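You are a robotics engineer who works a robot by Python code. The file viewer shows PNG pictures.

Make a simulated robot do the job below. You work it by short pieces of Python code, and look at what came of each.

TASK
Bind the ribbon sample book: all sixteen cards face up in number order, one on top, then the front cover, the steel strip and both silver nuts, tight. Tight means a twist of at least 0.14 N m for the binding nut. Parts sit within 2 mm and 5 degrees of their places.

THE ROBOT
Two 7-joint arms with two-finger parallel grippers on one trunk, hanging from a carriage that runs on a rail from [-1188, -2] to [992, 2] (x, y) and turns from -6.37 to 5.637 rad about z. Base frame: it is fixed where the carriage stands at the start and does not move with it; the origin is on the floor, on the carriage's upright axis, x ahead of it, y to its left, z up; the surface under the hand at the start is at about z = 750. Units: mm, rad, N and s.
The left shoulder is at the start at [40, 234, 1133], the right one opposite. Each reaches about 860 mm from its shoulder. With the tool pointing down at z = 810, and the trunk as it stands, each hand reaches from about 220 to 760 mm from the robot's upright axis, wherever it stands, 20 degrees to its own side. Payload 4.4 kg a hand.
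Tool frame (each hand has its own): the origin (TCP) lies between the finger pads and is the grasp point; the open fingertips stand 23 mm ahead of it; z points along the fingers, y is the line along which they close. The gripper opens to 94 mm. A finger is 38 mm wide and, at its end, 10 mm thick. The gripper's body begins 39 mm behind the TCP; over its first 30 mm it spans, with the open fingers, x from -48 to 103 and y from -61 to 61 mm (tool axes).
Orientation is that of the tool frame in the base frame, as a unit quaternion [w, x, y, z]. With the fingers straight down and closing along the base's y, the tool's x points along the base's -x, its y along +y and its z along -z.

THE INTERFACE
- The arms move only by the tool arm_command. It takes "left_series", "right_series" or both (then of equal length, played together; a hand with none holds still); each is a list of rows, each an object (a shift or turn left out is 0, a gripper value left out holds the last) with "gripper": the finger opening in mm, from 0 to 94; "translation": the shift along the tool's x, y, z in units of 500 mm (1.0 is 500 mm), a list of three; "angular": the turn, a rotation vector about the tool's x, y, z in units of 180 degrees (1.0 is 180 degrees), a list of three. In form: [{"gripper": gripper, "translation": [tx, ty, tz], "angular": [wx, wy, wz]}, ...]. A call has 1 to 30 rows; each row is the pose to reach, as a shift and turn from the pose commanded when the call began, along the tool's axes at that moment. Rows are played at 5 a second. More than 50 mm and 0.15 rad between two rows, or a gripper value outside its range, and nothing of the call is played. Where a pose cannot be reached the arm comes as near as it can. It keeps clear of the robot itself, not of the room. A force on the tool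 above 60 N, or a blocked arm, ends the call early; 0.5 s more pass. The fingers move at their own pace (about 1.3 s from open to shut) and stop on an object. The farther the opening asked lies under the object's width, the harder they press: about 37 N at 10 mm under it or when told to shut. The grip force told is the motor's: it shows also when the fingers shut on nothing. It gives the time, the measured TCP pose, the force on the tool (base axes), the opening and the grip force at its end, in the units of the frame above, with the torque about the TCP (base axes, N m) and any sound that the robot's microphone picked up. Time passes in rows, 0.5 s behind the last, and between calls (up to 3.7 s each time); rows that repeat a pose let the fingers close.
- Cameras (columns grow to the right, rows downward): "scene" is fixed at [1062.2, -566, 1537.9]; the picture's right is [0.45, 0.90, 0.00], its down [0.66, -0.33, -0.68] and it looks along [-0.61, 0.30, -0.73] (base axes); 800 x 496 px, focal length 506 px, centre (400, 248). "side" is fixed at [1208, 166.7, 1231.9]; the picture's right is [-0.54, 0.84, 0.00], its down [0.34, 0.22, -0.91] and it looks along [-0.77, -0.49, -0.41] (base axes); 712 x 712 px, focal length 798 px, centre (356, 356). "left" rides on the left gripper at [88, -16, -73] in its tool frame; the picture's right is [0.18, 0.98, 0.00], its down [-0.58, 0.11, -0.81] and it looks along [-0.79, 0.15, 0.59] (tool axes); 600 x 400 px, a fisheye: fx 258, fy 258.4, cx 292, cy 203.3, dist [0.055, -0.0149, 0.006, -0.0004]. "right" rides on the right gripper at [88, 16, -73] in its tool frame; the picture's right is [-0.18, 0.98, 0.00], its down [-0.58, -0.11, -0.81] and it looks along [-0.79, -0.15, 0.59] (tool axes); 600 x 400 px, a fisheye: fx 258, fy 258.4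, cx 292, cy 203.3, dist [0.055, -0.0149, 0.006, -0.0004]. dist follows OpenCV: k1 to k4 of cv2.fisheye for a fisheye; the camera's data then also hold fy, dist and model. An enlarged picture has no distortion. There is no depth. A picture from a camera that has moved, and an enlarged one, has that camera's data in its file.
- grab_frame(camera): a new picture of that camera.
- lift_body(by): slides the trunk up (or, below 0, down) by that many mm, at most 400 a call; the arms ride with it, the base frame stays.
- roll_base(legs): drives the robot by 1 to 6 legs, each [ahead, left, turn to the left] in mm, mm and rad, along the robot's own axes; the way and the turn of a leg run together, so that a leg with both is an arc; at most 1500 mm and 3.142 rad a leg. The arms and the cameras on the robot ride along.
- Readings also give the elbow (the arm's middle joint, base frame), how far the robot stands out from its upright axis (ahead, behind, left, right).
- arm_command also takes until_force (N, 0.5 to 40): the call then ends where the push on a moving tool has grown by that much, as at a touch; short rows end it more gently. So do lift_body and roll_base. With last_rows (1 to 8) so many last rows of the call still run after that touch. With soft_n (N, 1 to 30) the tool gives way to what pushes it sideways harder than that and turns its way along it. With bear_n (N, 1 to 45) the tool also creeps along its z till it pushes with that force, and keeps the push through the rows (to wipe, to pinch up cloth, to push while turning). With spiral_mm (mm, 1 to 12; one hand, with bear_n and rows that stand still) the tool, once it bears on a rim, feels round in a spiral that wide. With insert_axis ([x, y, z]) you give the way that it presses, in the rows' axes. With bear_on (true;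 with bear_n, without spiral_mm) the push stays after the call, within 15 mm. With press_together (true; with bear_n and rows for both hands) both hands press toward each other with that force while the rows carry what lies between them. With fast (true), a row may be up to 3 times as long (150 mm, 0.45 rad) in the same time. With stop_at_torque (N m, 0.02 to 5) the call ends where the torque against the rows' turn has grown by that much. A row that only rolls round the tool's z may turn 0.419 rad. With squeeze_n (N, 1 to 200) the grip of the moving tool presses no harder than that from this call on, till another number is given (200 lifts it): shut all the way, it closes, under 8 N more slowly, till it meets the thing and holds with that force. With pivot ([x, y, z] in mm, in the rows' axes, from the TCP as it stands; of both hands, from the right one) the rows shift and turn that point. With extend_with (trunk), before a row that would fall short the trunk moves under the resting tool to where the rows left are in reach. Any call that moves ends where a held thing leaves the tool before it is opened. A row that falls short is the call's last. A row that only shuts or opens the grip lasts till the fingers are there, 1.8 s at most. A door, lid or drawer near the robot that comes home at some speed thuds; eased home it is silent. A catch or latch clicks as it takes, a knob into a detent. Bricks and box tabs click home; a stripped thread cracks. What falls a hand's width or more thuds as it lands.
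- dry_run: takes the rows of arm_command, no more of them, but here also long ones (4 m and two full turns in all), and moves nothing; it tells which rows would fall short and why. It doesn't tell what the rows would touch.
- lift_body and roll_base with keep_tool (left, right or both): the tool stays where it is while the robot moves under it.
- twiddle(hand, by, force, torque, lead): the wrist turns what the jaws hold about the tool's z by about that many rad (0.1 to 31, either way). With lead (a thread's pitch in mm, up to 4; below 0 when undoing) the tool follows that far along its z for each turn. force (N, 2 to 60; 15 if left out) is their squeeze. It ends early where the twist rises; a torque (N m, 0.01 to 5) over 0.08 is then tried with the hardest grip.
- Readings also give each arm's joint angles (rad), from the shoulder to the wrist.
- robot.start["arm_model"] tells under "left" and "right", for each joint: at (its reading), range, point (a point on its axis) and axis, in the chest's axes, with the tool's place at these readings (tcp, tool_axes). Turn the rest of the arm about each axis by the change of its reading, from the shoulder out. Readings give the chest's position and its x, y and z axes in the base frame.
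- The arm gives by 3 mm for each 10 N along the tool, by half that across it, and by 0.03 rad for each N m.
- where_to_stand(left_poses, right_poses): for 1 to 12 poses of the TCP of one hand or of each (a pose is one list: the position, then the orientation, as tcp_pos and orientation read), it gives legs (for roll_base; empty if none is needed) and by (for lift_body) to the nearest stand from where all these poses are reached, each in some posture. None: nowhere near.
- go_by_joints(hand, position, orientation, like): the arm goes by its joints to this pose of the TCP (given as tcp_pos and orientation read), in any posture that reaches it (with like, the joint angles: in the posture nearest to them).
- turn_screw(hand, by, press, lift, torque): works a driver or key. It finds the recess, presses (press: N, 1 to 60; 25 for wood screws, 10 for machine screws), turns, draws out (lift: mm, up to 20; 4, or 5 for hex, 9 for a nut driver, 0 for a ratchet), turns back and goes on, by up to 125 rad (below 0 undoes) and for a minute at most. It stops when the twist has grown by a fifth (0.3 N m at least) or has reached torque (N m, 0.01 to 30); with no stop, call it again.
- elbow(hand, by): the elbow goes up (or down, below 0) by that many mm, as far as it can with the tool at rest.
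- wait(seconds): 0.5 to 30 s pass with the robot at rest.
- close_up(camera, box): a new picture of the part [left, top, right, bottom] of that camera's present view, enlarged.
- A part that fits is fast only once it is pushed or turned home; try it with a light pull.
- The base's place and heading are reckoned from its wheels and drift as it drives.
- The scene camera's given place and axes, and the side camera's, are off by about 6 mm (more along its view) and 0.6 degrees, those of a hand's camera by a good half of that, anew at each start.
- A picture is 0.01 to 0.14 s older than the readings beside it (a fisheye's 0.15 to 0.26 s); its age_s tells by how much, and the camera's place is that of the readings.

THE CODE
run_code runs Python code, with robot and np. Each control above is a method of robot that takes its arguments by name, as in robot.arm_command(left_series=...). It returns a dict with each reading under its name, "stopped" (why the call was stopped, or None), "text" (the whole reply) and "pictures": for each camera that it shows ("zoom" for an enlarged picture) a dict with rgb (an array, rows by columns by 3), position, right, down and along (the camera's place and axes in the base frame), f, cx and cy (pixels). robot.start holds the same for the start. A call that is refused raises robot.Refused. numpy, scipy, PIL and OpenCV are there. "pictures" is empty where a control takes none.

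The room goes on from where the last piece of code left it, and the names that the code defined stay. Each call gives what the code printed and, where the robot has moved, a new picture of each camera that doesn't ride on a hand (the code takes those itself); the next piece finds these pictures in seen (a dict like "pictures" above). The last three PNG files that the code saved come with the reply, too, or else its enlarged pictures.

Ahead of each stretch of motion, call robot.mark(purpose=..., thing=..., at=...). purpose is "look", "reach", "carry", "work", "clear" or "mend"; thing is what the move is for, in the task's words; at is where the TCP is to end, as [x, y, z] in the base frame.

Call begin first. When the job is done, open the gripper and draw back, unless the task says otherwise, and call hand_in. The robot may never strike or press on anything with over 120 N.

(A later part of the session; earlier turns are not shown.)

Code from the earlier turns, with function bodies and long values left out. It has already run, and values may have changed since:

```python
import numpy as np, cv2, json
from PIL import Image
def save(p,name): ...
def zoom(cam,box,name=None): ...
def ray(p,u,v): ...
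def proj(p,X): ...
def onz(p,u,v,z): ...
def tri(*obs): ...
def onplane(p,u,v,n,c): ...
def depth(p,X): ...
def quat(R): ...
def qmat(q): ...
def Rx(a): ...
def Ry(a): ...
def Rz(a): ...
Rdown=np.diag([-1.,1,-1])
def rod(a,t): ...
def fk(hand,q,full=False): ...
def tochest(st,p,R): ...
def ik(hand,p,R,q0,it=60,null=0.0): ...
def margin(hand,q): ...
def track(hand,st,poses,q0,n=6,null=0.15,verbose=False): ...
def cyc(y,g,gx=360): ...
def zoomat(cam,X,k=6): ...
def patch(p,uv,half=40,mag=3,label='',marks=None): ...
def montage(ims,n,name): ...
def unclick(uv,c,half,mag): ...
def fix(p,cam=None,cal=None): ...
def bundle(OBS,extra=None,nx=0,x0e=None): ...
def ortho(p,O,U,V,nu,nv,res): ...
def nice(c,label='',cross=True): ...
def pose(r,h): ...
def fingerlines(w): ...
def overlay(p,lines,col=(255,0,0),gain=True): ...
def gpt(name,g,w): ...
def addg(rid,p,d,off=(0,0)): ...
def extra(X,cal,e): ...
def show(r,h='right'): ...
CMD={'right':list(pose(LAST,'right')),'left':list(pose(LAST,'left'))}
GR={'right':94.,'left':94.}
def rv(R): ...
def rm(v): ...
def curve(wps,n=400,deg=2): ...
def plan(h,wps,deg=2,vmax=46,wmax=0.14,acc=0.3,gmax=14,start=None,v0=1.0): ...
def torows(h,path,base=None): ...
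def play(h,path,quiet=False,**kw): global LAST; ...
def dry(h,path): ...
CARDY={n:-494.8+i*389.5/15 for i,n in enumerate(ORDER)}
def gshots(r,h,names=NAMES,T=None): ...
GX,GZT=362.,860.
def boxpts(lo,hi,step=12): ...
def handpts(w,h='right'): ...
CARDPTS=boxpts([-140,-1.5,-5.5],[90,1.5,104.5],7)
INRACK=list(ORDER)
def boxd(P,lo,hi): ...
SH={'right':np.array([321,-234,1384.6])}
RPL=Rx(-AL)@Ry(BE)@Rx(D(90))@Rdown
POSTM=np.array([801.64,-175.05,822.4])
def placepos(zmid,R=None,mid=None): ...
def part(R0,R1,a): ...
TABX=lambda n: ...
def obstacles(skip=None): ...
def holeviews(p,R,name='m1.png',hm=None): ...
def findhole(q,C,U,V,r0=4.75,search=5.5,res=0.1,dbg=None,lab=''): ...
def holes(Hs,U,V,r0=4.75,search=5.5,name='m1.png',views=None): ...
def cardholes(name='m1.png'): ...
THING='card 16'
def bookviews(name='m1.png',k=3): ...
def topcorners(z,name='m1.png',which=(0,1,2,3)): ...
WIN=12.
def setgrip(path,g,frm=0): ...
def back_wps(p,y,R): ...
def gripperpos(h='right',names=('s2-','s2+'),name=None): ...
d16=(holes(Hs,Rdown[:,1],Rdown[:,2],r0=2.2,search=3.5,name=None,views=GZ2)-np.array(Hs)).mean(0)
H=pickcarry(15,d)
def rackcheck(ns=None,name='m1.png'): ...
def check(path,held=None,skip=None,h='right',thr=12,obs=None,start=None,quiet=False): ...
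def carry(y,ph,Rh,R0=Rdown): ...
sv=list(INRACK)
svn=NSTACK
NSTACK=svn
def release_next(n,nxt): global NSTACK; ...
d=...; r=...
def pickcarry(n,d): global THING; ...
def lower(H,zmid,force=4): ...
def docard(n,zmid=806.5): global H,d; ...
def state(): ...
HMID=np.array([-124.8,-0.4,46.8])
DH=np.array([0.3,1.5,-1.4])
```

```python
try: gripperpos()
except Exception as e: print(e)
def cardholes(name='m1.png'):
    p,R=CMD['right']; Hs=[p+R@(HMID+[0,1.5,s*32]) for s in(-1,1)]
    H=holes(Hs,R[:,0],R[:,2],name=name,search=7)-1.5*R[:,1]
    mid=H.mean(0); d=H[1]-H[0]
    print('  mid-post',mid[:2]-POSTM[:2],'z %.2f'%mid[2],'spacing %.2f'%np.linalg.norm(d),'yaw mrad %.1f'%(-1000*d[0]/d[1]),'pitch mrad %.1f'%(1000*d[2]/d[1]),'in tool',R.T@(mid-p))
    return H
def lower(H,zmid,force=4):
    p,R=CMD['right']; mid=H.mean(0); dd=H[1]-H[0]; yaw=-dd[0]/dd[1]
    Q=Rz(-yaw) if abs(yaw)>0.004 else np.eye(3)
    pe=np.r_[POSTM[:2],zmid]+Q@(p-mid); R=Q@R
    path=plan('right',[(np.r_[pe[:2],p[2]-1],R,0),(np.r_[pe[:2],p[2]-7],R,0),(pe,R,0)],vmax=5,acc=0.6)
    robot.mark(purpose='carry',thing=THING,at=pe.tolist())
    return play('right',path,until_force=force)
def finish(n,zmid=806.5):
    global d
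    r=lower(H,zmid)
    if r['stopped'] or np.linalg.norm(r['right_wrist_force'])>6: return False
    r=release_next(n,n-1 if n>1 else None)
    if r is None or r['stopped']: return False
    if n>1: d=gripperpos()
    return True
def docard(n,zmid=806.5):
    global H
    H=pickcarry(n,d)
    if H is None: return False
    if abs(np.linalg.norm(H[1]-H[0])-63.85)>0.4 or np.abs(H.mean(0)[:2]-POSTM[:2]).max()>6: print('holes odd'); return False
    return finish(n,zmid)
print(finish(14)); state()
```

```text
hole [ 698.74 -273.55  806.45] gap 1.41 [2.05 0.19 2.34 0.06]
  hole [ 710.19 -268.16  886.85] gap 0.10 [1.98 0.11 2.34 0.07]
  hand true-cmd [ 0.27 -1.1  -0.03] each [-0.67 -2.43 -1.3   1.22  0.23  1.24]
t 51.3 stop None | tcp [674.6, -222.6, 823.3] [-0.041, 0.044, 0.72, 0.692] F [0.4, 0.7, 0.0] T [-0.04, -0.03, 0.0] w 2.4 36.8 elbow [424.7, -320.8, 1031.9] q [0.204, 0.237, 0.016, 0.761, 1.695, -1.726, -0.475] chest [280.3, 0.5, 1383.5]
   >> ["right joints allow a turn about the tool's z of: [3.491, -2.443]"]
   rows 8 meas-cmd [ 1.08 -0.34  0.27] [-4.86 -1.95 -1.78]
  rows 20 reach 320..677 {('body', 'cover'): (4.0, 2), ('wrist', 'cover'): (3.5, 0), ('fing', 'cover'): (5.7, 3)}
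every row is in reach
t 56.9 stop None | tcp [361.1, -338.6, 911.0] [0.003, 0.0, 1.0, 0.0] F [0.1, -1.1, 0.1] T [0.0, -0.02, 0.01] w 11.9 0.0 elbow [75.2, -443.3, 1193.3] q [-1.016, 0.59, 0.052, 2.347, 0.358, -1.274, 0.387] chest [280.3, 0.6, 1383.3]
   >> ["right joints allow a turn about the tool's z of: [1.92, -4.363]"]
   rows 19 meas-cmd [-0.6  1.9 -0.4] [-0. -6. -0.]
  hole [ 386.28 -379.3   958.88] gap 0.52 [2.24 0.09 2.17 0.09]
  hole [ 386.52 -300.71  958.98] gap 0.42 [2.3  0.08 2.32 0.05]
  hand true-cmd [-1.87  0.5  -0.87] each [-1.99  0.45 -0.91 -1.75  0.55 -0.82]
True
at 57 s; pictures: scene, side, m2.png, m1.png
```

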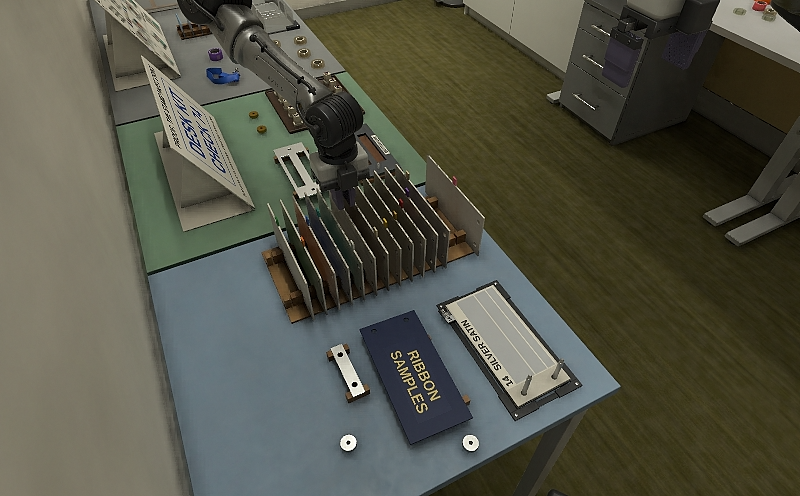

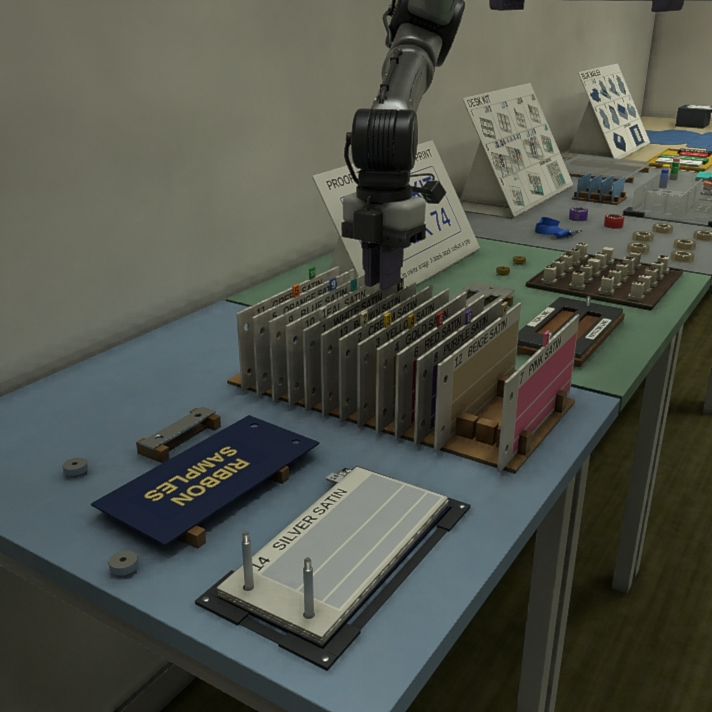

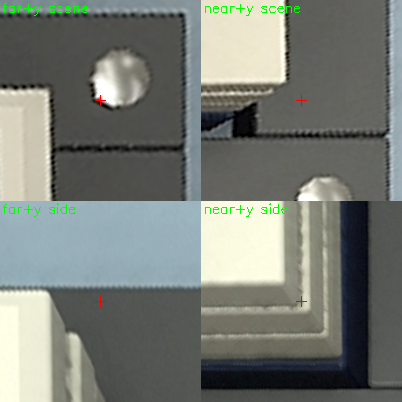

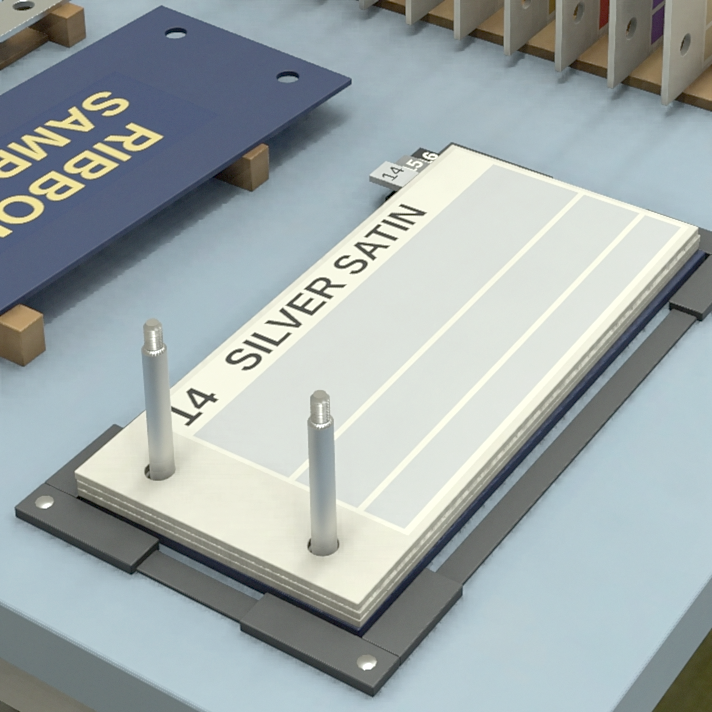

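```python
HMID=np.array([-125.8,-0.2,47.0]); DH=np.array([-0.3,1.2,-1.2])
print(docard(13,807)); state()
```

```text
rows 21 reach 325..656 {('fing', 'c1'): (7.6, 0), ('held', 'table'): (7.2, 0), ('held', 'post2'): (6.0, 20)}
  grip 2.5 37.5 [0.2, 0.5, -0.4] [0.01, -0.01, 0.03]
t 63.4 stop None | tcp [675.5, -220.2, 849.0] [-0.041, 0.043, 0.72, 0.692] F [-0.1, -0.5, -0.8] T [-0.01, 0.02, -0.03] w 2.5 36.9 elbow [404.8, -318.6, 1026.3] q [0.145, 0.222, 0.07, 0.935, 1.676, -1.735, -0.358] chest [280.7, 1.8, 1385.1]
   >> ["right joints allow a turn about the tool's z of: [3.316, -2.618]"]
   rows 21 meas-cmd [-1.3   1.28  0.84] [-4.78 -3.34 -0.35]
  hole [ 797.16 -206.33  835.52] gap 0.09 [4.85 0.02 4.81 0.03]
  hole [ 796.99 -142.54  832.92] gap 0.05 [4.87 0.03 4.81 0.02]
  mid-post [-4.75  0.56] z 832.73 spacing 63.85 yaw mrad 2.7 pitch mrad -40.7 in tool [-120.87    0.96   47.5 ]
t 65.5 stop None | tcp [682.6, -222.1, 821.2] [-0.041, 0.043, 0.72, 0.692] F [-1.3, -0.2, 0.6] T [-0.01, -0.04, 0.0] w 2.5 37.5 elbow [438.4, -318.4, 1034.0] q [0.239, 0.22, 0.047, 0.703, 1.648, -1.742, -0.499] chest [280.7, 1.8, 1385.0]
   >> ["right joints allow a turn about the tool's z of: [3.491, -2.443]"]
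   rows 8 meas-cmd [ 1.05 -0.06 -1.23] [-4.78 -3.34 -0.35]
  rows 21 reach 306..684 {('body', 'cover'): (3.1, 3), ('wrist', 'cover'): (2.9, 0), ('fing', 'cover'): (3.2, 3), ('wrist', 'strip'): (3.8, 3)}
every row is in reach
t 71.3 stop None | tcp [363.0, -183.9, 909.7] [0.001, -0.001, 1.0, 0.001] F [0.6, 0.7, 0.2] T [-0.01, 0.01, 0.01] w 11.7 0.0 elbow [137.0, -416.4, 1112.5] q [-0.681, 0.557, -0.599, 2.389, -0.017, -1.536, 0.798] chest [280.9, 1.8, 1384.8]
   >> ["right joints allow a turn about the tool's z of: [1.92, -5.236]"]
   rows 20 meas-cmd [ 0.7  0.5 -1.5] [ 2. -2.  2.]
  hole [ 389.01 -224.3   958.24] gap 0.12 [2.31 0.08 2.33 0.05]
  hole [ 389.13 -145.68  958.29] gap 0.03 [2.33 0.06 2.32 0.05]
  hand true-cmd [ 0.2  -0.59 -1.33] each [ 0.15 -0.66 -1.36  0.26 -0.52 -1.3 ]
True
at 71 s; pictures: scene, side, m2.png, m1.png
```

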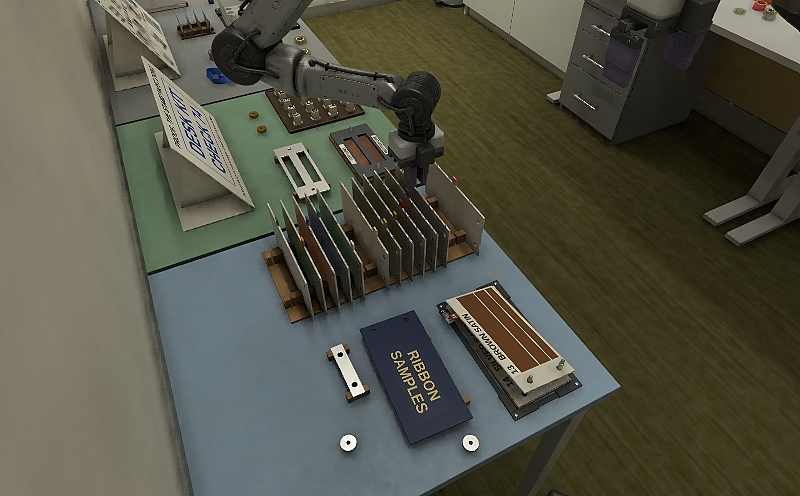

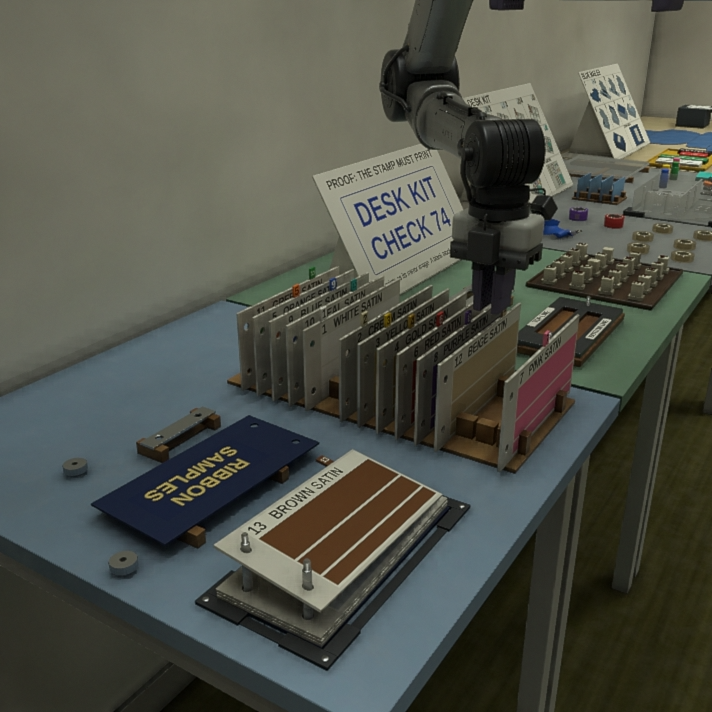

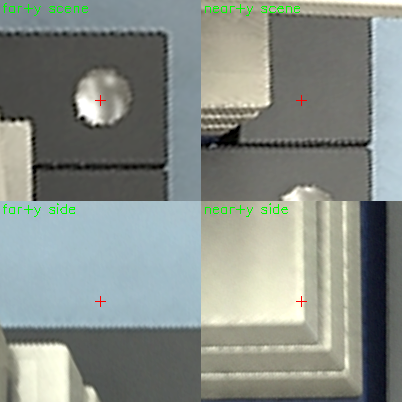

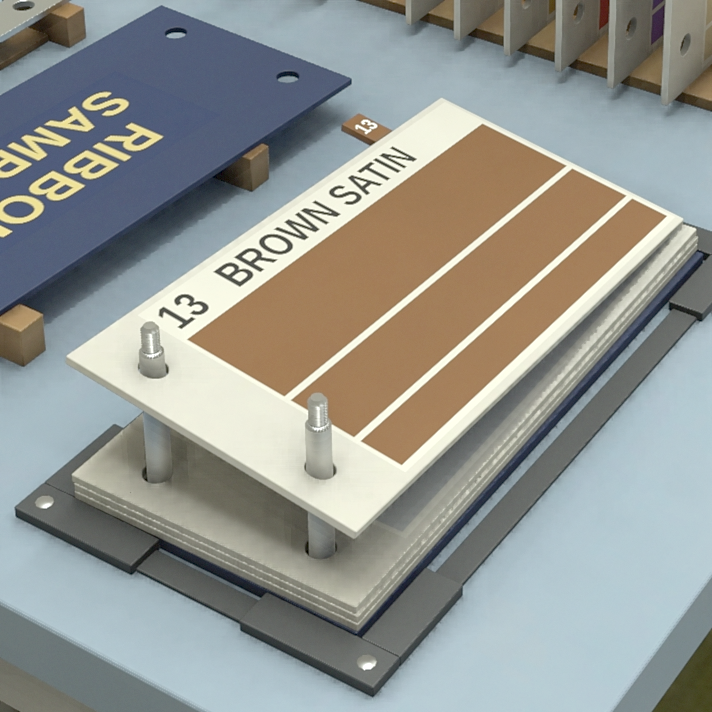

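```python
q=zoomat('side',[805,-215,808]); q2=zoomat('scene',[805,-215,808])
print('13 corner',tri((fix(zoomat('side',[735,-175,785],k=2.7)),66,357),(fix(seen['scene'],'scene'),525,392)))
def pickcarry(n,d):
    global THING
    THING='card %d'%n
    if np.abs(d).max()>4: print('hand offset odd',d); return None
    y=CARDY[n]; pg=np.array([GX+d16[0],y,GZT+d16[2]])-d*[0.3,1,1]; p,R=CMD['right']
    a=plan('right',[(np.r_[pg[:2],p[2]-8],Rdown,WIN,0.6),(np.r_[pg[:2],p[2]-24],Rdown,WIN,0.6),(pg,Rdown,WIN,0.45)])
    a.append((pg,Rdown,0.))
    def mk(ph):
        w=carry(pg[1],ph,RPL); w[0]=([pg[0],pg[1],905],Rdown,0,0.8)
        return plan('right',w,start=(pg,Rdown,0.))
    b=mk(placepos(831))
    res=check(b,CARDPTS,n,start=(pg,Rdown,0.),thr=8); t=dry('right',a+b)
    if any(v[0]<3 for v in res.values()) or 'every row is in reach' not in t: print('NOT RUN',t); return None
    robot.mark(purpose='reach',thing=THING,at=pg.tolist())
    r=play('right',a,quiet=True)
    print('  grip',r['right_gripper_width'],r['right_gripper_force'],r['right_wrist_force'],r['right_wrist_torque'],r['right_orientation'])
    if r['stopped'] or not 1.5<r['right_gripper_width']<4: return None
    e=pg+gripperpos()-[GX,y,GZT+d16[2]]; print('  grip point error',e)
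    e=np.clip(e,-3,3); ph=placepos(831.5,mid=HMID+[e[0],0,e[2]]); b=mk(ph)
    robot.mark(purpose='carry',thing=THING,at=ph.tolist())
    r=play('right',b); INRACK.remove(n)
    if r['stopped']: return None
    return cardholes(name=None)
HMID=np.array([-125.0,0.3,47.2])
H=pickcarry(12,d)
if H is not None and abs(np.linalg.norm(H[1]-H[0])-63.85)<0.4:
    r=lower(H,807,force=5)
bookviews();
```

```text
13 corner (array([ 817.86, -228.49,  812.32]), array([0.86, 0.86]))
  rows 21 reach 312..657 {('held', 'table'): (7.7, 0), ('held', 'post1'): (7.8, 20), ('held', 'post2'): (5.4, 20)}
  grip 2.4 36.7 [-0.3, -0.3, -0.5] [-0.03, -0.02, 0.01] [0.001, -0.001, 1.0, 0.002]
  hole [ 388.25 -223.21  905.73] gap 0.04 [1.97 0.13 2.33 0.04]
  hole [ 388.46 -144.39  906.07] gap 0.32 [2.02 0.16 2.32 0.05]
  hand true-cmd [-0.24 -1.19 -2.06] each [-0.34 -1.36 -2.22 -0.13 -1.03 -1.89]
  grip point error [-0.21 -0.6  -0.73]
t 77.9 stop None | tcp [677.9, -219.2, 848.2] [-0.04, 0.044, 0.719, 0.692] F [1.1, 1.0, -0.8] T [-0.02, -0.01, 0.0] w 2.4 37.2 elbow [404.4, -327.7, 1029.5] q [0.152, 0.257, -0.007, 0.922, 1.747, -1.696, -0.368] chest [280.8, 1.8, 1385.0]
   >> ["right joints allow a turn about the tool's z of: [3.316, -2.618]"]
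   rows 21 meas-cmd [0.58 1.77 0.13] [-3.57 -3.31 -3.26]
  hole [ 801.34 -206.63  834.67] gap 0.09 [4.83 0.02 4.8  0.02]
  hole [ 801.24 -142.85  832.08] gap 0.06 [4.86 0.03 4.77 0.02]
  mid-post [-0.53  0.26] z 831.89 spacing 63.83 yaw mrad 1.6 pitch mrad -40.6 in tool [-124.64    0.63   46.72]
t 79.6 stop None | tcp [678.0, -221.8, 822.8] [-0.04, 0.044, 0.719, 0.692] F [-0.7, 1.0, -1.1] T [-0.01, 0.02, -0.03] w 2.4 37.1 elbow [430.3, -323.8, 1033.4] q [0.218, 0.246, -0.024, 0.738, 1.726, -1.709, -0.487] chest [280.9, 1.8, 1384.9]
   >> ["right joints allow a turn about the tool's z of: [3.491, -2.443]"]
   rows 7 meas-cmd [ 0.15 -0.57 -0.39] [-3.57 -3.31 -3.26]
at 80 s; pictures: scene, side, m1.png
```

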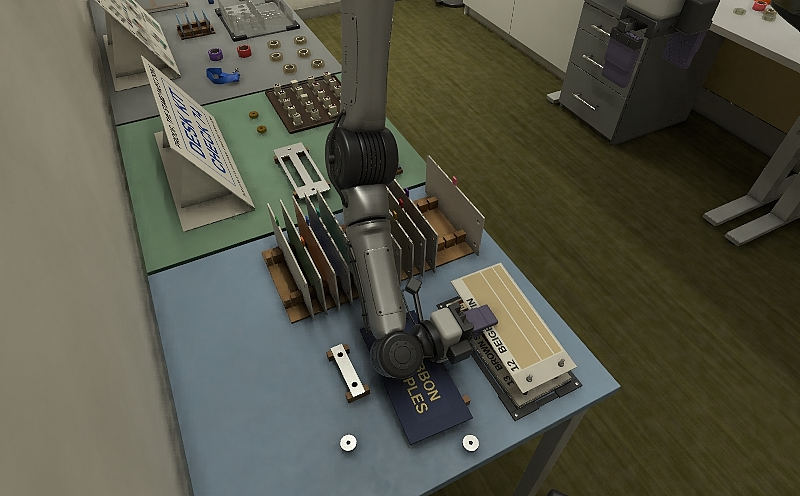

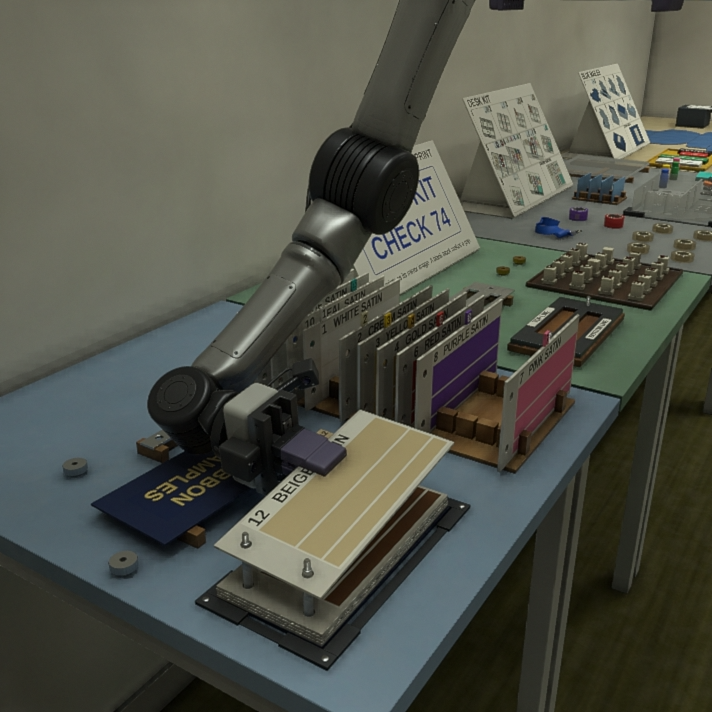

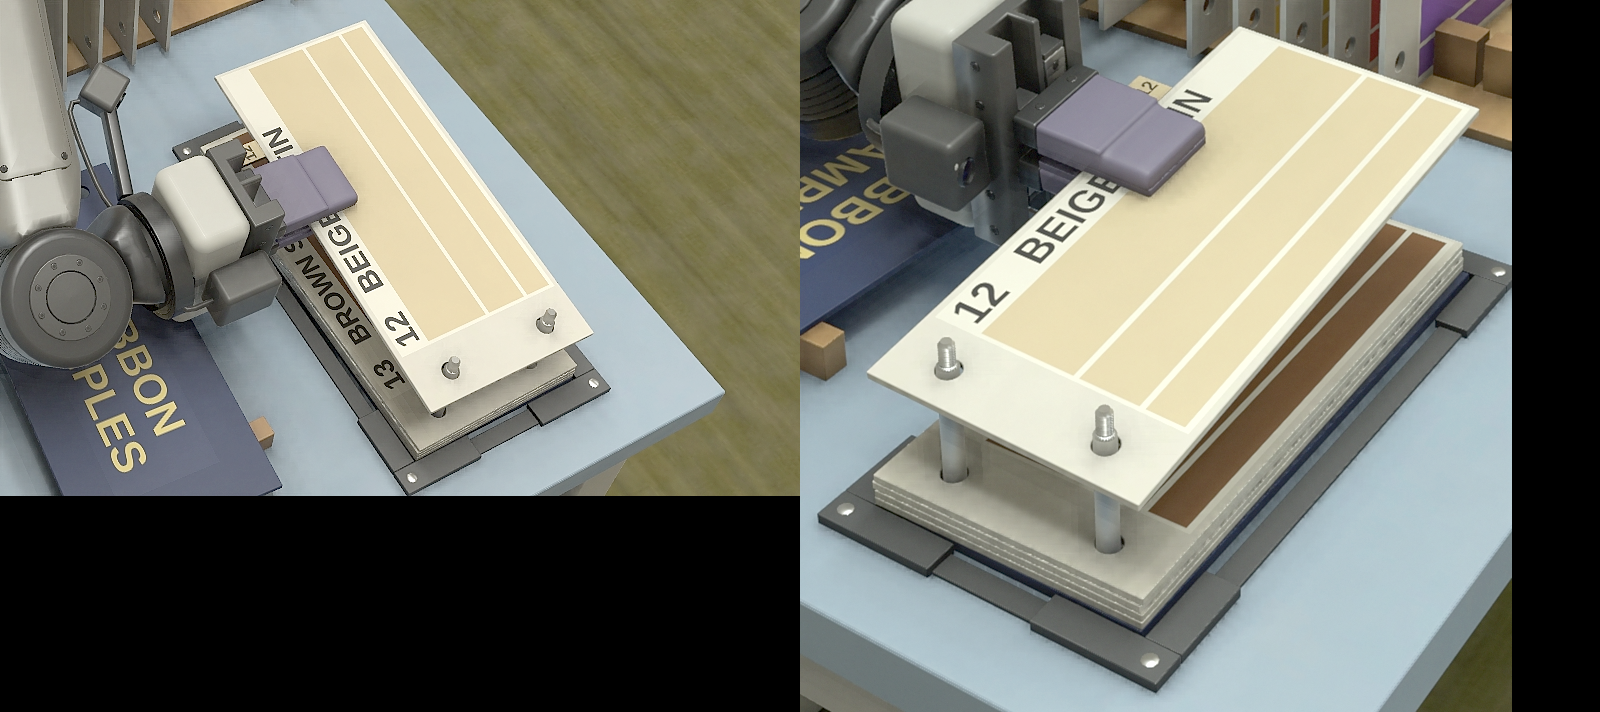

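```python
def release_next(n,nxt):
    global NSTACK
    p,R=CMD['right']; zs=755.3+3*NSTACK
    w=float(np.clip(2*(p[2]-40-zs),WIN,70))
    if w<WIN+4: w=WIN
    tabx=TABX(n)+315
    dy=-60 if 645<tabx<710 else -44
    out=p+[0,dy,2.0]
    robot.mark(purpose='clear',thing='card %d'%n,at=out.tolist())
    wp=[(p+[0,0.6*dy,0.7],R,w,0.8),(out+[0,-3,0],R,w,0.7)]
    if nxt is None:
        path=[(p,R,w)]+plan('right',wp,start=(p,R,w),v0=0.8); check(path,thr=5); NSTACK+=1
        return play('right',path)
    y=CARDY[nxt]
    wp+=[(out+[-10,-4,55],R,w),([610,0.6*out[1]+0.4*y,955],part(R,Rdown,0.45),w),([480,y,945],Rdown,w),([GX,y,925]-DH,Rdown,w),([GX,y,910]-DH,Rdown,w,0.6)]
    b=plan('right',wp,start=(p,R,w),v0=0.8)
    k=next(i for i,x in enumerate(b) if x[0][2]>p[2]+25)
    path=[(p,R,w)]+setgrip(b,WIN,k)
    res=check(path,thr=6)
    t=dry('right',path)
    if any(v[0]<2 for v in res.values()) or 'every row' not in t: print('NOT RUN',t); return None
    r=play('right',path[:1],quiet=True)
    NSTACK+=1
    if r['stopped']: return r
    robot.mark(purpose='reach',thing='card %d'%nxt,at=[GX,y,GZT])
    return play('right',path[1:])
DH=np.array([0,0.6,-1.2])
r=release_next(12,11)
if r is not None and not r['stopped']: d=gripperpos()
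state()
```

```text
rows 20 reach 383..683 {('body', 'cover'): (4.3, 2), ('wrist', 'cover'): (3.7, 0)}
t 84.8 stop None | tcp [361.3, -469.8, 910.1] [0.0, 0.001, 1.0, 0.002] F [0.0, -0.3, -0.5] T [-0.01, 0.02, 0.01] w 12.5 0.0 elbow [56.6, -404.2, 1177.8] q [-0.988, 0.431, 0.504, 2.14, 0.679, -1.314, -0.145] chest [279.8, 0.6, 1385.7]
   >> ["right joints allow a turn about the tool's z of: [2.793, -3.142]"]
   rows 19 meas-cmd [-0.7  -0.37 -1.1 ] [ 4. -0. -2.]
  hole [ 386.72 -508.6   958.91] gap 0.11 [2.22 0.09 2.19 0.1 ]
  hole [ 387.21 -430.05  959.19] gap 0.09 [2.22 0.1  2.32 0.07]
  hand true-cmd [-1.6   0.11 -0.54] each [-1.84  0.08 -0.68 -1.36  0.14 -0.41]
at 85 s; pictures: scene, side, m2.png, m1.png
```

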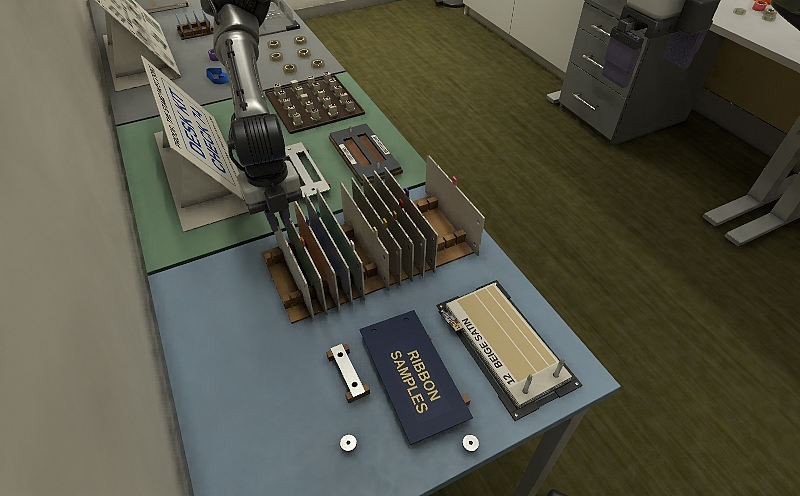

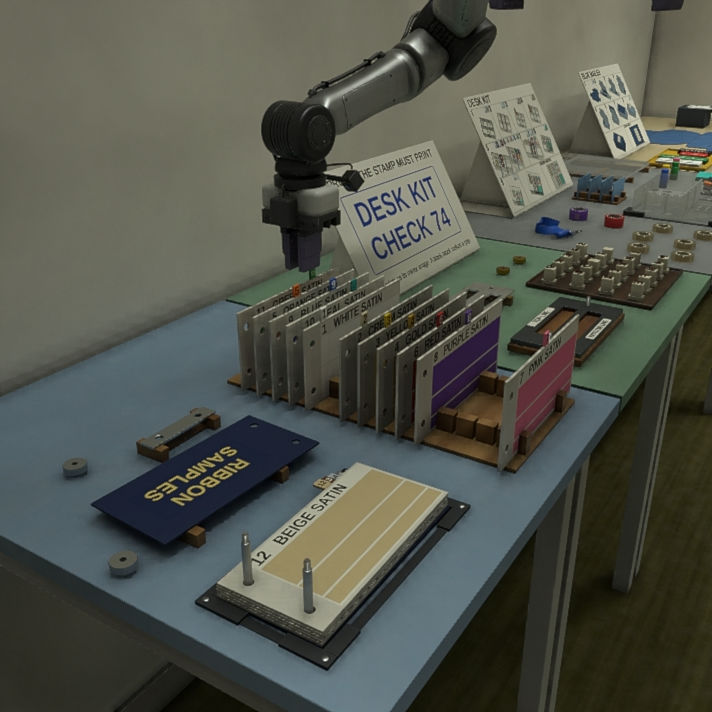

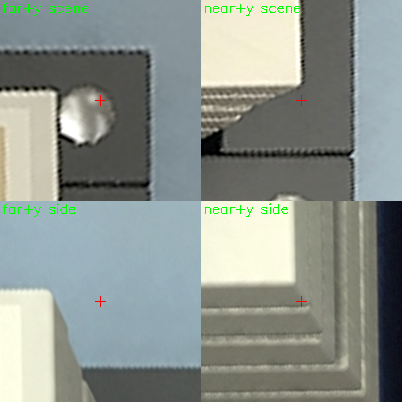

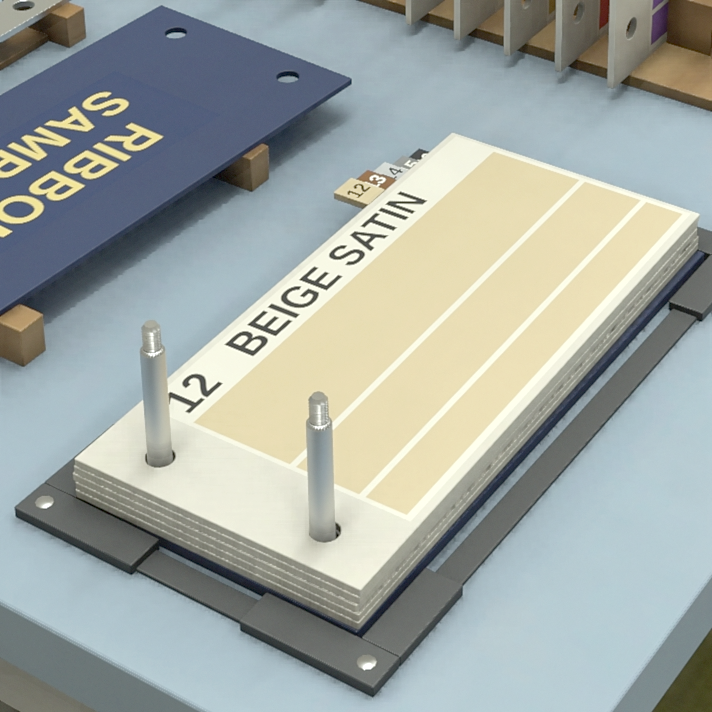

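```python
def posts(name='m1.png',views=None):
    Hs=[POSTM+[0,s*32,0] for s in(-1,1)]
    P=holes(Hs,[0,1,0],[1,0,0],r0=1.95,search=2.0,name=name,views=views); print('  posts',P.mean(0),'spacing %.2f'%np.linalg.norm(P[1]-P[0]),'yaw mrad %.1f'%(-1000*(P[1]-P[0])[0]/64)); return P
P=posts()
```

```text
hole [ 801.88 -207.93  822.45] gap 0.17 [2.06 0.05 1.96 0.02]
  hole [ 801.83 -144.08  822.34] gap 0.06 [1.98 0.03 1.96 0.03]
  posts [ 801.86 -176.01  822.39] spacing 63.85 yaw mrad 0.9
at 85 s; pictures: m1.png
```

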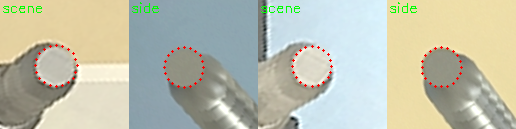

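```python
def docard(n,zmid=807):
    global H,POSTM
    P=posts(name=None)
    if abs(np.linalg.norm(P[1]-P[0])-63.85)>0.35 or abs(P.mean(0)[2]-822.4)>0.5: print('posts odd'); return False
    POSTM=np.r_[P.mean(0)[:2],822.4]
    H=pickcarry(n,d)
    if H is None: return False
    if abs(np.linalg.norm(H[1]-H[0])-63.85)>0.4 or np.abs(H.mean(0)[:2]-POSTM[:2]).max()>6: print('holes odd'); return False
    return finish(n,zmid)
def state():
    b=zoomat('side',[735,-175,785],k=2.7); Image.fromarray(overlay(b,[])).save('m1.png')
print(docard(11)); state()
```

```text
hole [ 801.88 -207.93  822.45] gap 0.16 [2.06 0.06 1.97 0.02]
  hole [ 801.83 -144.08  822.34] gap 0.05 [1.98 0.05 1.96 0.03]
  posts [ 801.86 -176.01  822.39] spacing 63.85 yaw mrad 0.9
  rows 21 reach 387..657 {('held', 'table'): (6.9, 0), ('held', 'post1'): (7.8, 20), ('held', 'post2'): (5.4, 20)}
  grip 2.9 36.6 [0.6, 0.1, 0.4] [-0.03, -0.02, 0.0] [0.0, 0.001, 1.0, 0.002]
  hole [ 387.31 -508.44  906.66] gap 0.15 [2.28 0.11 2.24 0.1 ]
  hole [ 387.75 -429.89  906.79] gap 0.25 [2.25 0.05 2.32 0.05]
  hand true-cmd [-1.6  -0.22 -0.44] each [-1.83 -0.25 -0.51 -1.38 -0.19 -0.38]
  grip point error [-1.04 -0.33  0.1 ]
t 91.1 stop None | tcp [675.5, -222.4, 847.5] [-0.041, 0.043, 0.719, 0.693] F [0.1, -0.7, -0.6] T [0.0, 0.01, -0.03] w 2.4 36.9 elbow [408.5, -318.1, 1022.9] q [0.15, 0.216, 0.091, 0.92, 1.66, -1.751, -0.365] chest [280.7, -0.3, 1385.3]
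   >> ["right joints allow a turn about the tool's z of: [3.316, -2.618]"]
   rows 21 meas-cmd [-1.22  0.35 -0.7 ] [-1.96 -3.34 -0.52]
  hole [ 800.12 -208.82  833.97] gap 0.02 [4.84 0.03 4.8  0.03]
  hole [ 800.18 -145.01  831.59] gap 0.07 [4.86 0.04 4.79 0.02]
  mid-post [-1.89 -0.96] z 831.29 spacing 63.86 yaw mrad -1.0 pitch mrad -37.3 in tool [-124.2    -0.17   46.35]
t 93.0 stop None | tcp [678.4, -222.9, 824.9] [-0.041, 0.042, 0.719, 0.693] F [-0.8, -0.9, -0.1] T [-0.01, -0.02, 0.05] w 2.4 36.9 elbow [434.8, -317.1, 1034.1] q [0.223, 0.213, 0.07, 0.737, 1.635, -1.752, -0.482] chest [280.6, -0.4, 1385.3]
   >> ["right joints allow a turn about the tool's z of: [3.491, -2.443]"]
   rows 7 meas-cmd [-0.21 -1.11  0.99] [-1.87 -4.73  0.92]
  rows 20 reach 340..686 {('body', 'cover'): (4.8, 2), ('wrist', 'cover'): (4.4, 0)}
t 98.2 stop None | tcp [363.7, -388.3, 911.9] [0.001, -0.001, 1.0, 0.0] F [-0.8, -0.1, -1.1] T [-0.01, 0.01, 0.0] w 11.8 0.0 elbow [60.9, -436.8, 1200.6] q [-1.044, 0.555, 0.237, 2.285, 0.508, -1.255, 0.208] chest [280.9, -0.3, 1385.5]
   >> ["right joints allow a turn about the tool's z of: [2.094, -4.363]"]
   rows 19 meas-cmd [1.7  3.23 0.7 ] [-0. -2.  2.]
  hole [ 389.35 -430.4   959.89] gap 0.13 [2.3  0.08 2.17 0.08]
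  hole [ 389.49 -351.83  960.19] gap 0.01 [2.26 0.11 2.24 0.08]
  hand true-cmd [0.85 0.42 0.44] each [0.78 0.37 0.3  0.92 0.46 0.59]
True
at 98 s; pictures: scene, side, m1.png
```

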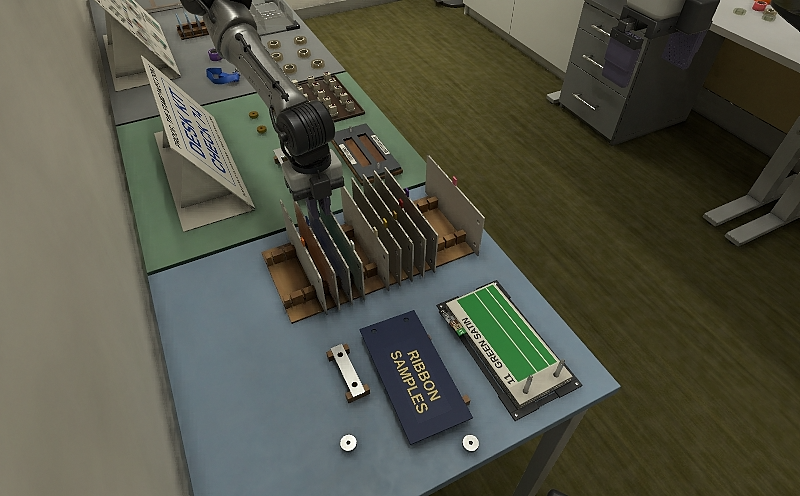

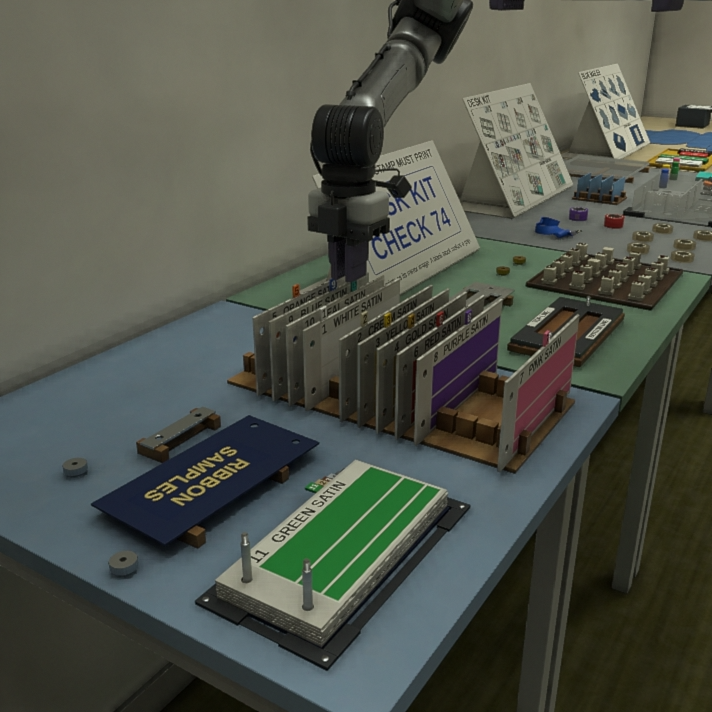

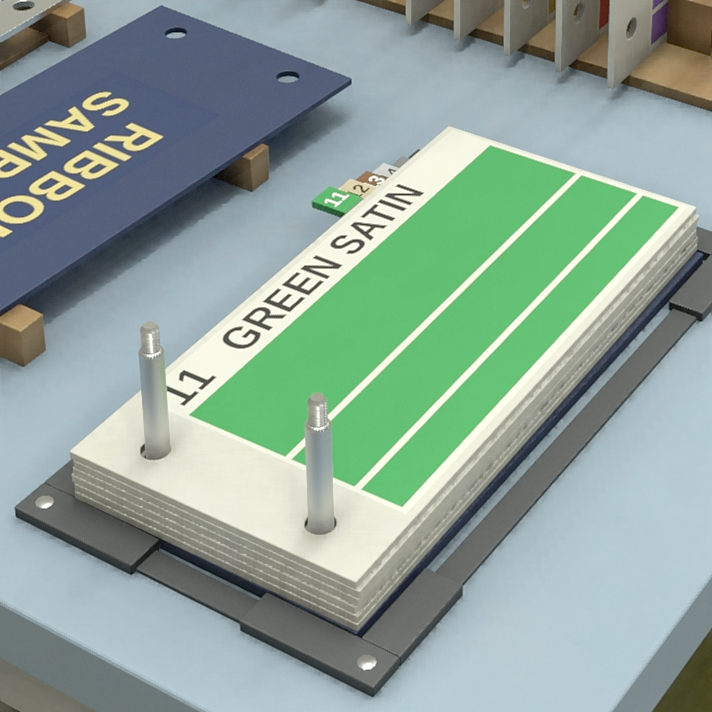

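```python
print(docard(10)); state()
```

```text
hole [ 802.62 -207.84  822.44] gap 0.10 [2.01 0.03 1.97 0.02]
  hole [ 802.52 -143.99  822.38] gap 0.05 [1.98 0.03 2.   0.03]
  posts [ 802.57 -175.92  822.41] spacing 63.85 yaw mrad 1.6
  rows 21 reach 345..658 {('fing', 'c9'): (7.5, 0), ('fing', 'tab9'): (7.5, 0), ('held', 'table'): (5.9, 0), ('held', 'post1'): (7.8, 20), ('held', 'post2'): (5.4, 20)}
  grip 3.1 36.4 [-0.6, 0.9, -0.1] [0.0, -0.04, 0.02] [0.0, -0.001, 1.0, 0.001]
  hole [ 388.   -430.9   907.31] gap 0.11 [2.33 0.11 2.14 0.09]
  hole [ 388.29 -352.36  907.59] gap 0.08 [2.34 0.07 2.32 0.07]
  hand true-cmd [-0.25 -0.28  1.26] each [-0.39 -0.3   1.12 -0.11 -0.25  1.4 ]
  grip point error [-0.42 -0.7   0.82]
t 104.5 stop None | tcp [677.4, -224.1, 851.6] [-0.041, 0.044, 0.717, 0.695] F [0.1, 0.7, -0.9] T [-0.03, 0.02, -0.02] w 2.8 36.7 elbow [409.5, -322.4, 1030.2] q [0.152, 0.232, 0.059, 0.925, 1.695, -1.737, -0.356] chest [280.8, -0.3, 1385.4]
   >> ["right joints allow a turn about the tool's z of: [3.316, -2.618]"]
   rows 21 meas-cmd [-0.65 -0.72  3.45] [ 3.6  -1.96 -2.3 ]
  hole [ 802.7  -209.33  837.21] gap 0.12 [4.86 0.03 4.82 0.02]
  hole [ 802.89 -145.54  835.02] gap 0.06 [4.88 0.05 4.81 0.02]
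  mid-post [ 0.04 -1.57] z 834.62 spacing 63.83 yaw mrad -3.0 pitch mrad -34.3 in tool [-125.09    3.35   46.34]
t 106.5 stop None | tcp [677.5, -221.5, 820.4] [-0.041, 0.044, 0.717, 0.694] F [0.6, 0.1, -0.7] T [-0.01, 0.0, -0.04] w 2.8 37.1 elbow [437.5, -317.7, 1035.2] q [0.232, 0.223, 0.037, 0.703, 1.665, -1.74, -0.503] chest [280.8, -0.3, 1385.4]
   >> ["right joints allow a turn about the tool's z of: [3.491, -2.443]"]
   rows 8 meas-cmd [-0.51  0.32 -0.13] [ 2.17 -1.88 -2.22]
  rows 20 reach 353..689 {('body', 'cover'): (1.5, 2), ('wrist', 'cover'): (1.0, 0), ('wrist', 'strip'): (4.9, 3)}
NOT RUN every row is in reach
False
at 107 s; pictures: scene, side, m1.png
```

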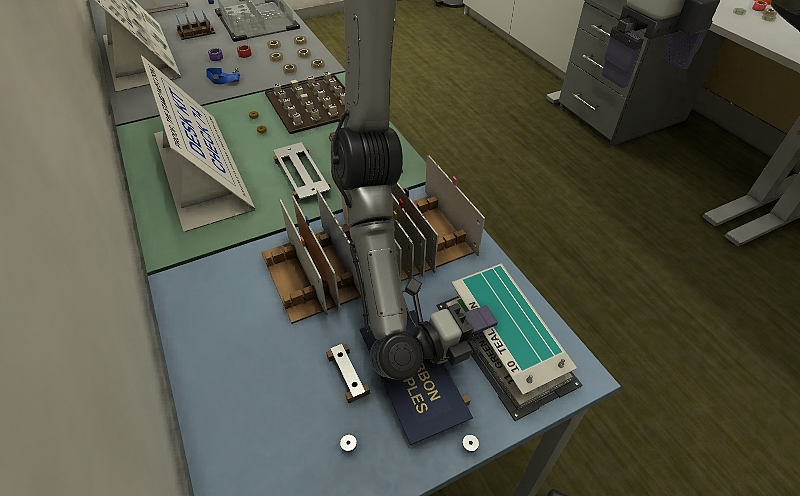

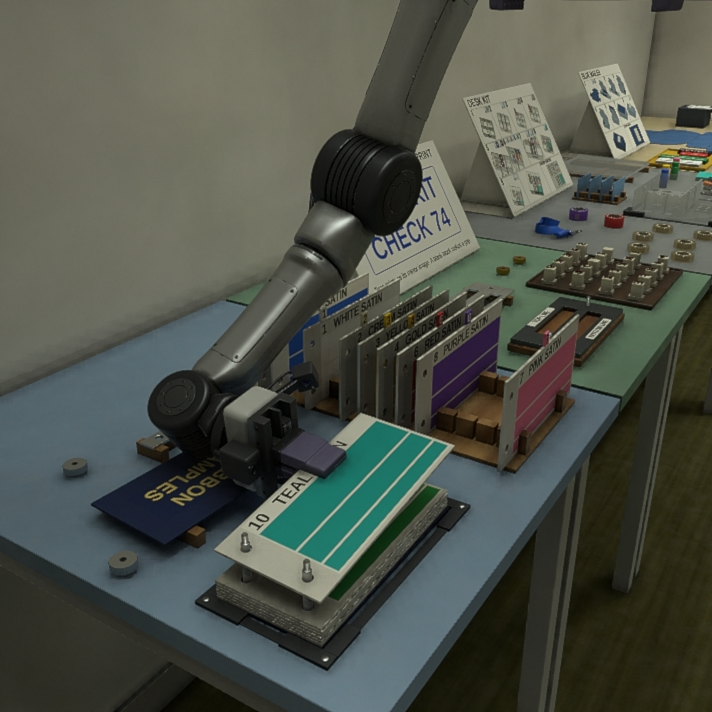

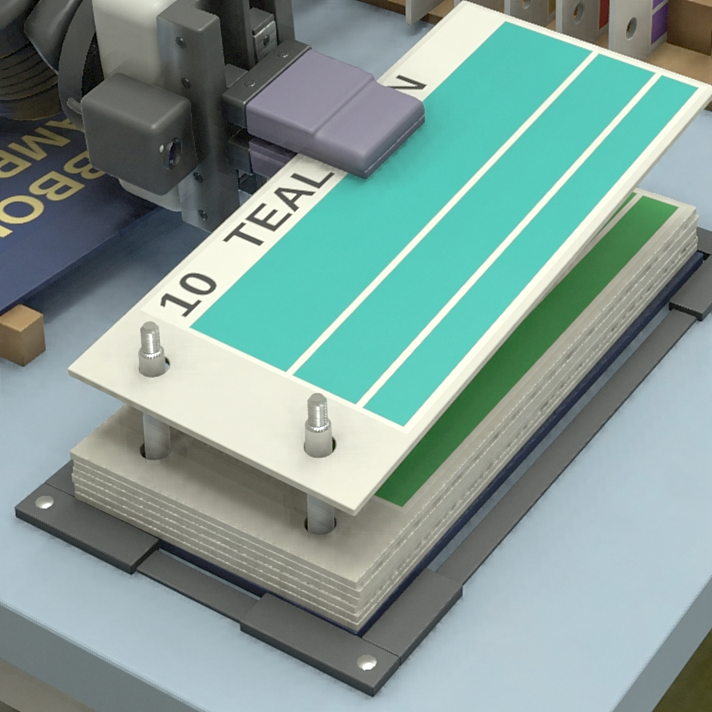

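```python
def lower(H,zmid,force=4):
    p,R=CMD['right']; mid=H.mean(0); dd=H[1]-H[0]; yaw=-dd[0]/dd[1]
    Q=Rz(-yaw) if abs(yaw)>0.005 else np.eye(3)
    pe=np.r_[POSTM[:2],zmid]+Q@(p-mid); R=Q@R
    pe[2]=0.3*pe[2]+0.7*(zmid+16.7)
    path=plan('right',[(np.r_[pe[:2],p[2]-1],R,0),(np.r_[pe[:2],p[2]-7],R,0),(pe,R,0)],vmax=5,acc=0.6)
    robot.mark(purpose='carry',thing=THING,at=pe.tolist())
    return play('right',path,until_force=force)
def release_next(n,nxt):
    global NSTACK
    p,R=CMD['right']; zs=755.3+3*NSTACK
    w=float(np.clip(2*(p[2]-40-zs),WIN,70))
    if w<WIN+4: w=WIN
    tabx=TABX(n)+315
    dy=-60 if 645<tabx<710 else -44
    dz=max(2,826.5-p[2])
    out=p+[0,dy,dz]
    robot.mark(purpose='clear',thing='card %d'%n,at=out.tolist())
    wp=[(p+[0,0.6*dy,0.7*dz],R,w,0.8),(out+[0,-3,0],R,w,0.7)]
    if nxt is None:
        path=[(p,R,w)]+plan('right',wp,start=(p,R,w),v0=0.8); check(path,thr=5); NSTACK+=1
        return play('right',path)
    y=CARDY[nxt]
    wp+=[(out+[-10,-4,55],R,w),([610,0.6*out[1]+0.4*y,955],part(R,Rdown,0.45),w),([480,y,945],Rdown,w),([GX,y,925]-DH,Rdown,w),([GX,y,910]-DH,Rdown,w,0.6)]
    b=plan('right',wp,start=(p,R,w),v0=0.8)
    k=next(i for i,x in enumerate(b) if x[0][2]>p[2]+25)
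    path=[(p,R,w)]+setgrip(b,WIN,k)
    res=check(path,thr=6)
    t=dry('right',path)
    if any(v[0]<2 and v[1]>0 for v in res.values()) or 'every row' not in t: print('NOT RUN',t); return None
    r=play('right',path[:1],quiet=True)
    NSTACK+=1
    if r['stopped']: return r
    robot.mark(purpose='reach',thing='card %d'%nxt,at=[GX,y,GZT])
    return play('right',path[1:])
r=release_next(10,9)
if r is not None and not r['stopped']: d=gripperpos()
state()
```

```text
rows 20 reach 353..686 {('body', 'cover'): (1.8, 0), ('wrist', 'cover'): (1.0, 0)}
t 111.5 stop None | tcp [362.2, -418.0, 909.2] [0.002, 0.0, 1.0, 0.002] F [0.4, 0.0, 0.0] T [0.02, -0.03, -0.03] w 11.6 0.0 elbow [61.8, -433.4, 1201.1] q [-1.045, 0.527, 0.326, 2.234, 0.579, -1.246, 0.099] chest [281.7, -0.3, 1385.2]
   >> ["right joints allow a turn about the tool's z of: [2.269, -3.491]"]
   rows 19 meas-cmd [ 0.2 -0.5 -2. ] [ 4. -4. -0.]
  hole [ 387.62 -457.61  958.26] gap 0.52 [2.25 0.08 2.16 0.1 ]
  hole [ 388.08 -379.01  958.75] gap 0.41 [2.32 0.05 2.31 0.07]
  hand true-cmd [-0.72 -0.81 -1.09] each [-0.95 -0.86 -1.34 -0.49 -0.75 -0.85]
at 112 s; pictures: scene, side, m1.png
```

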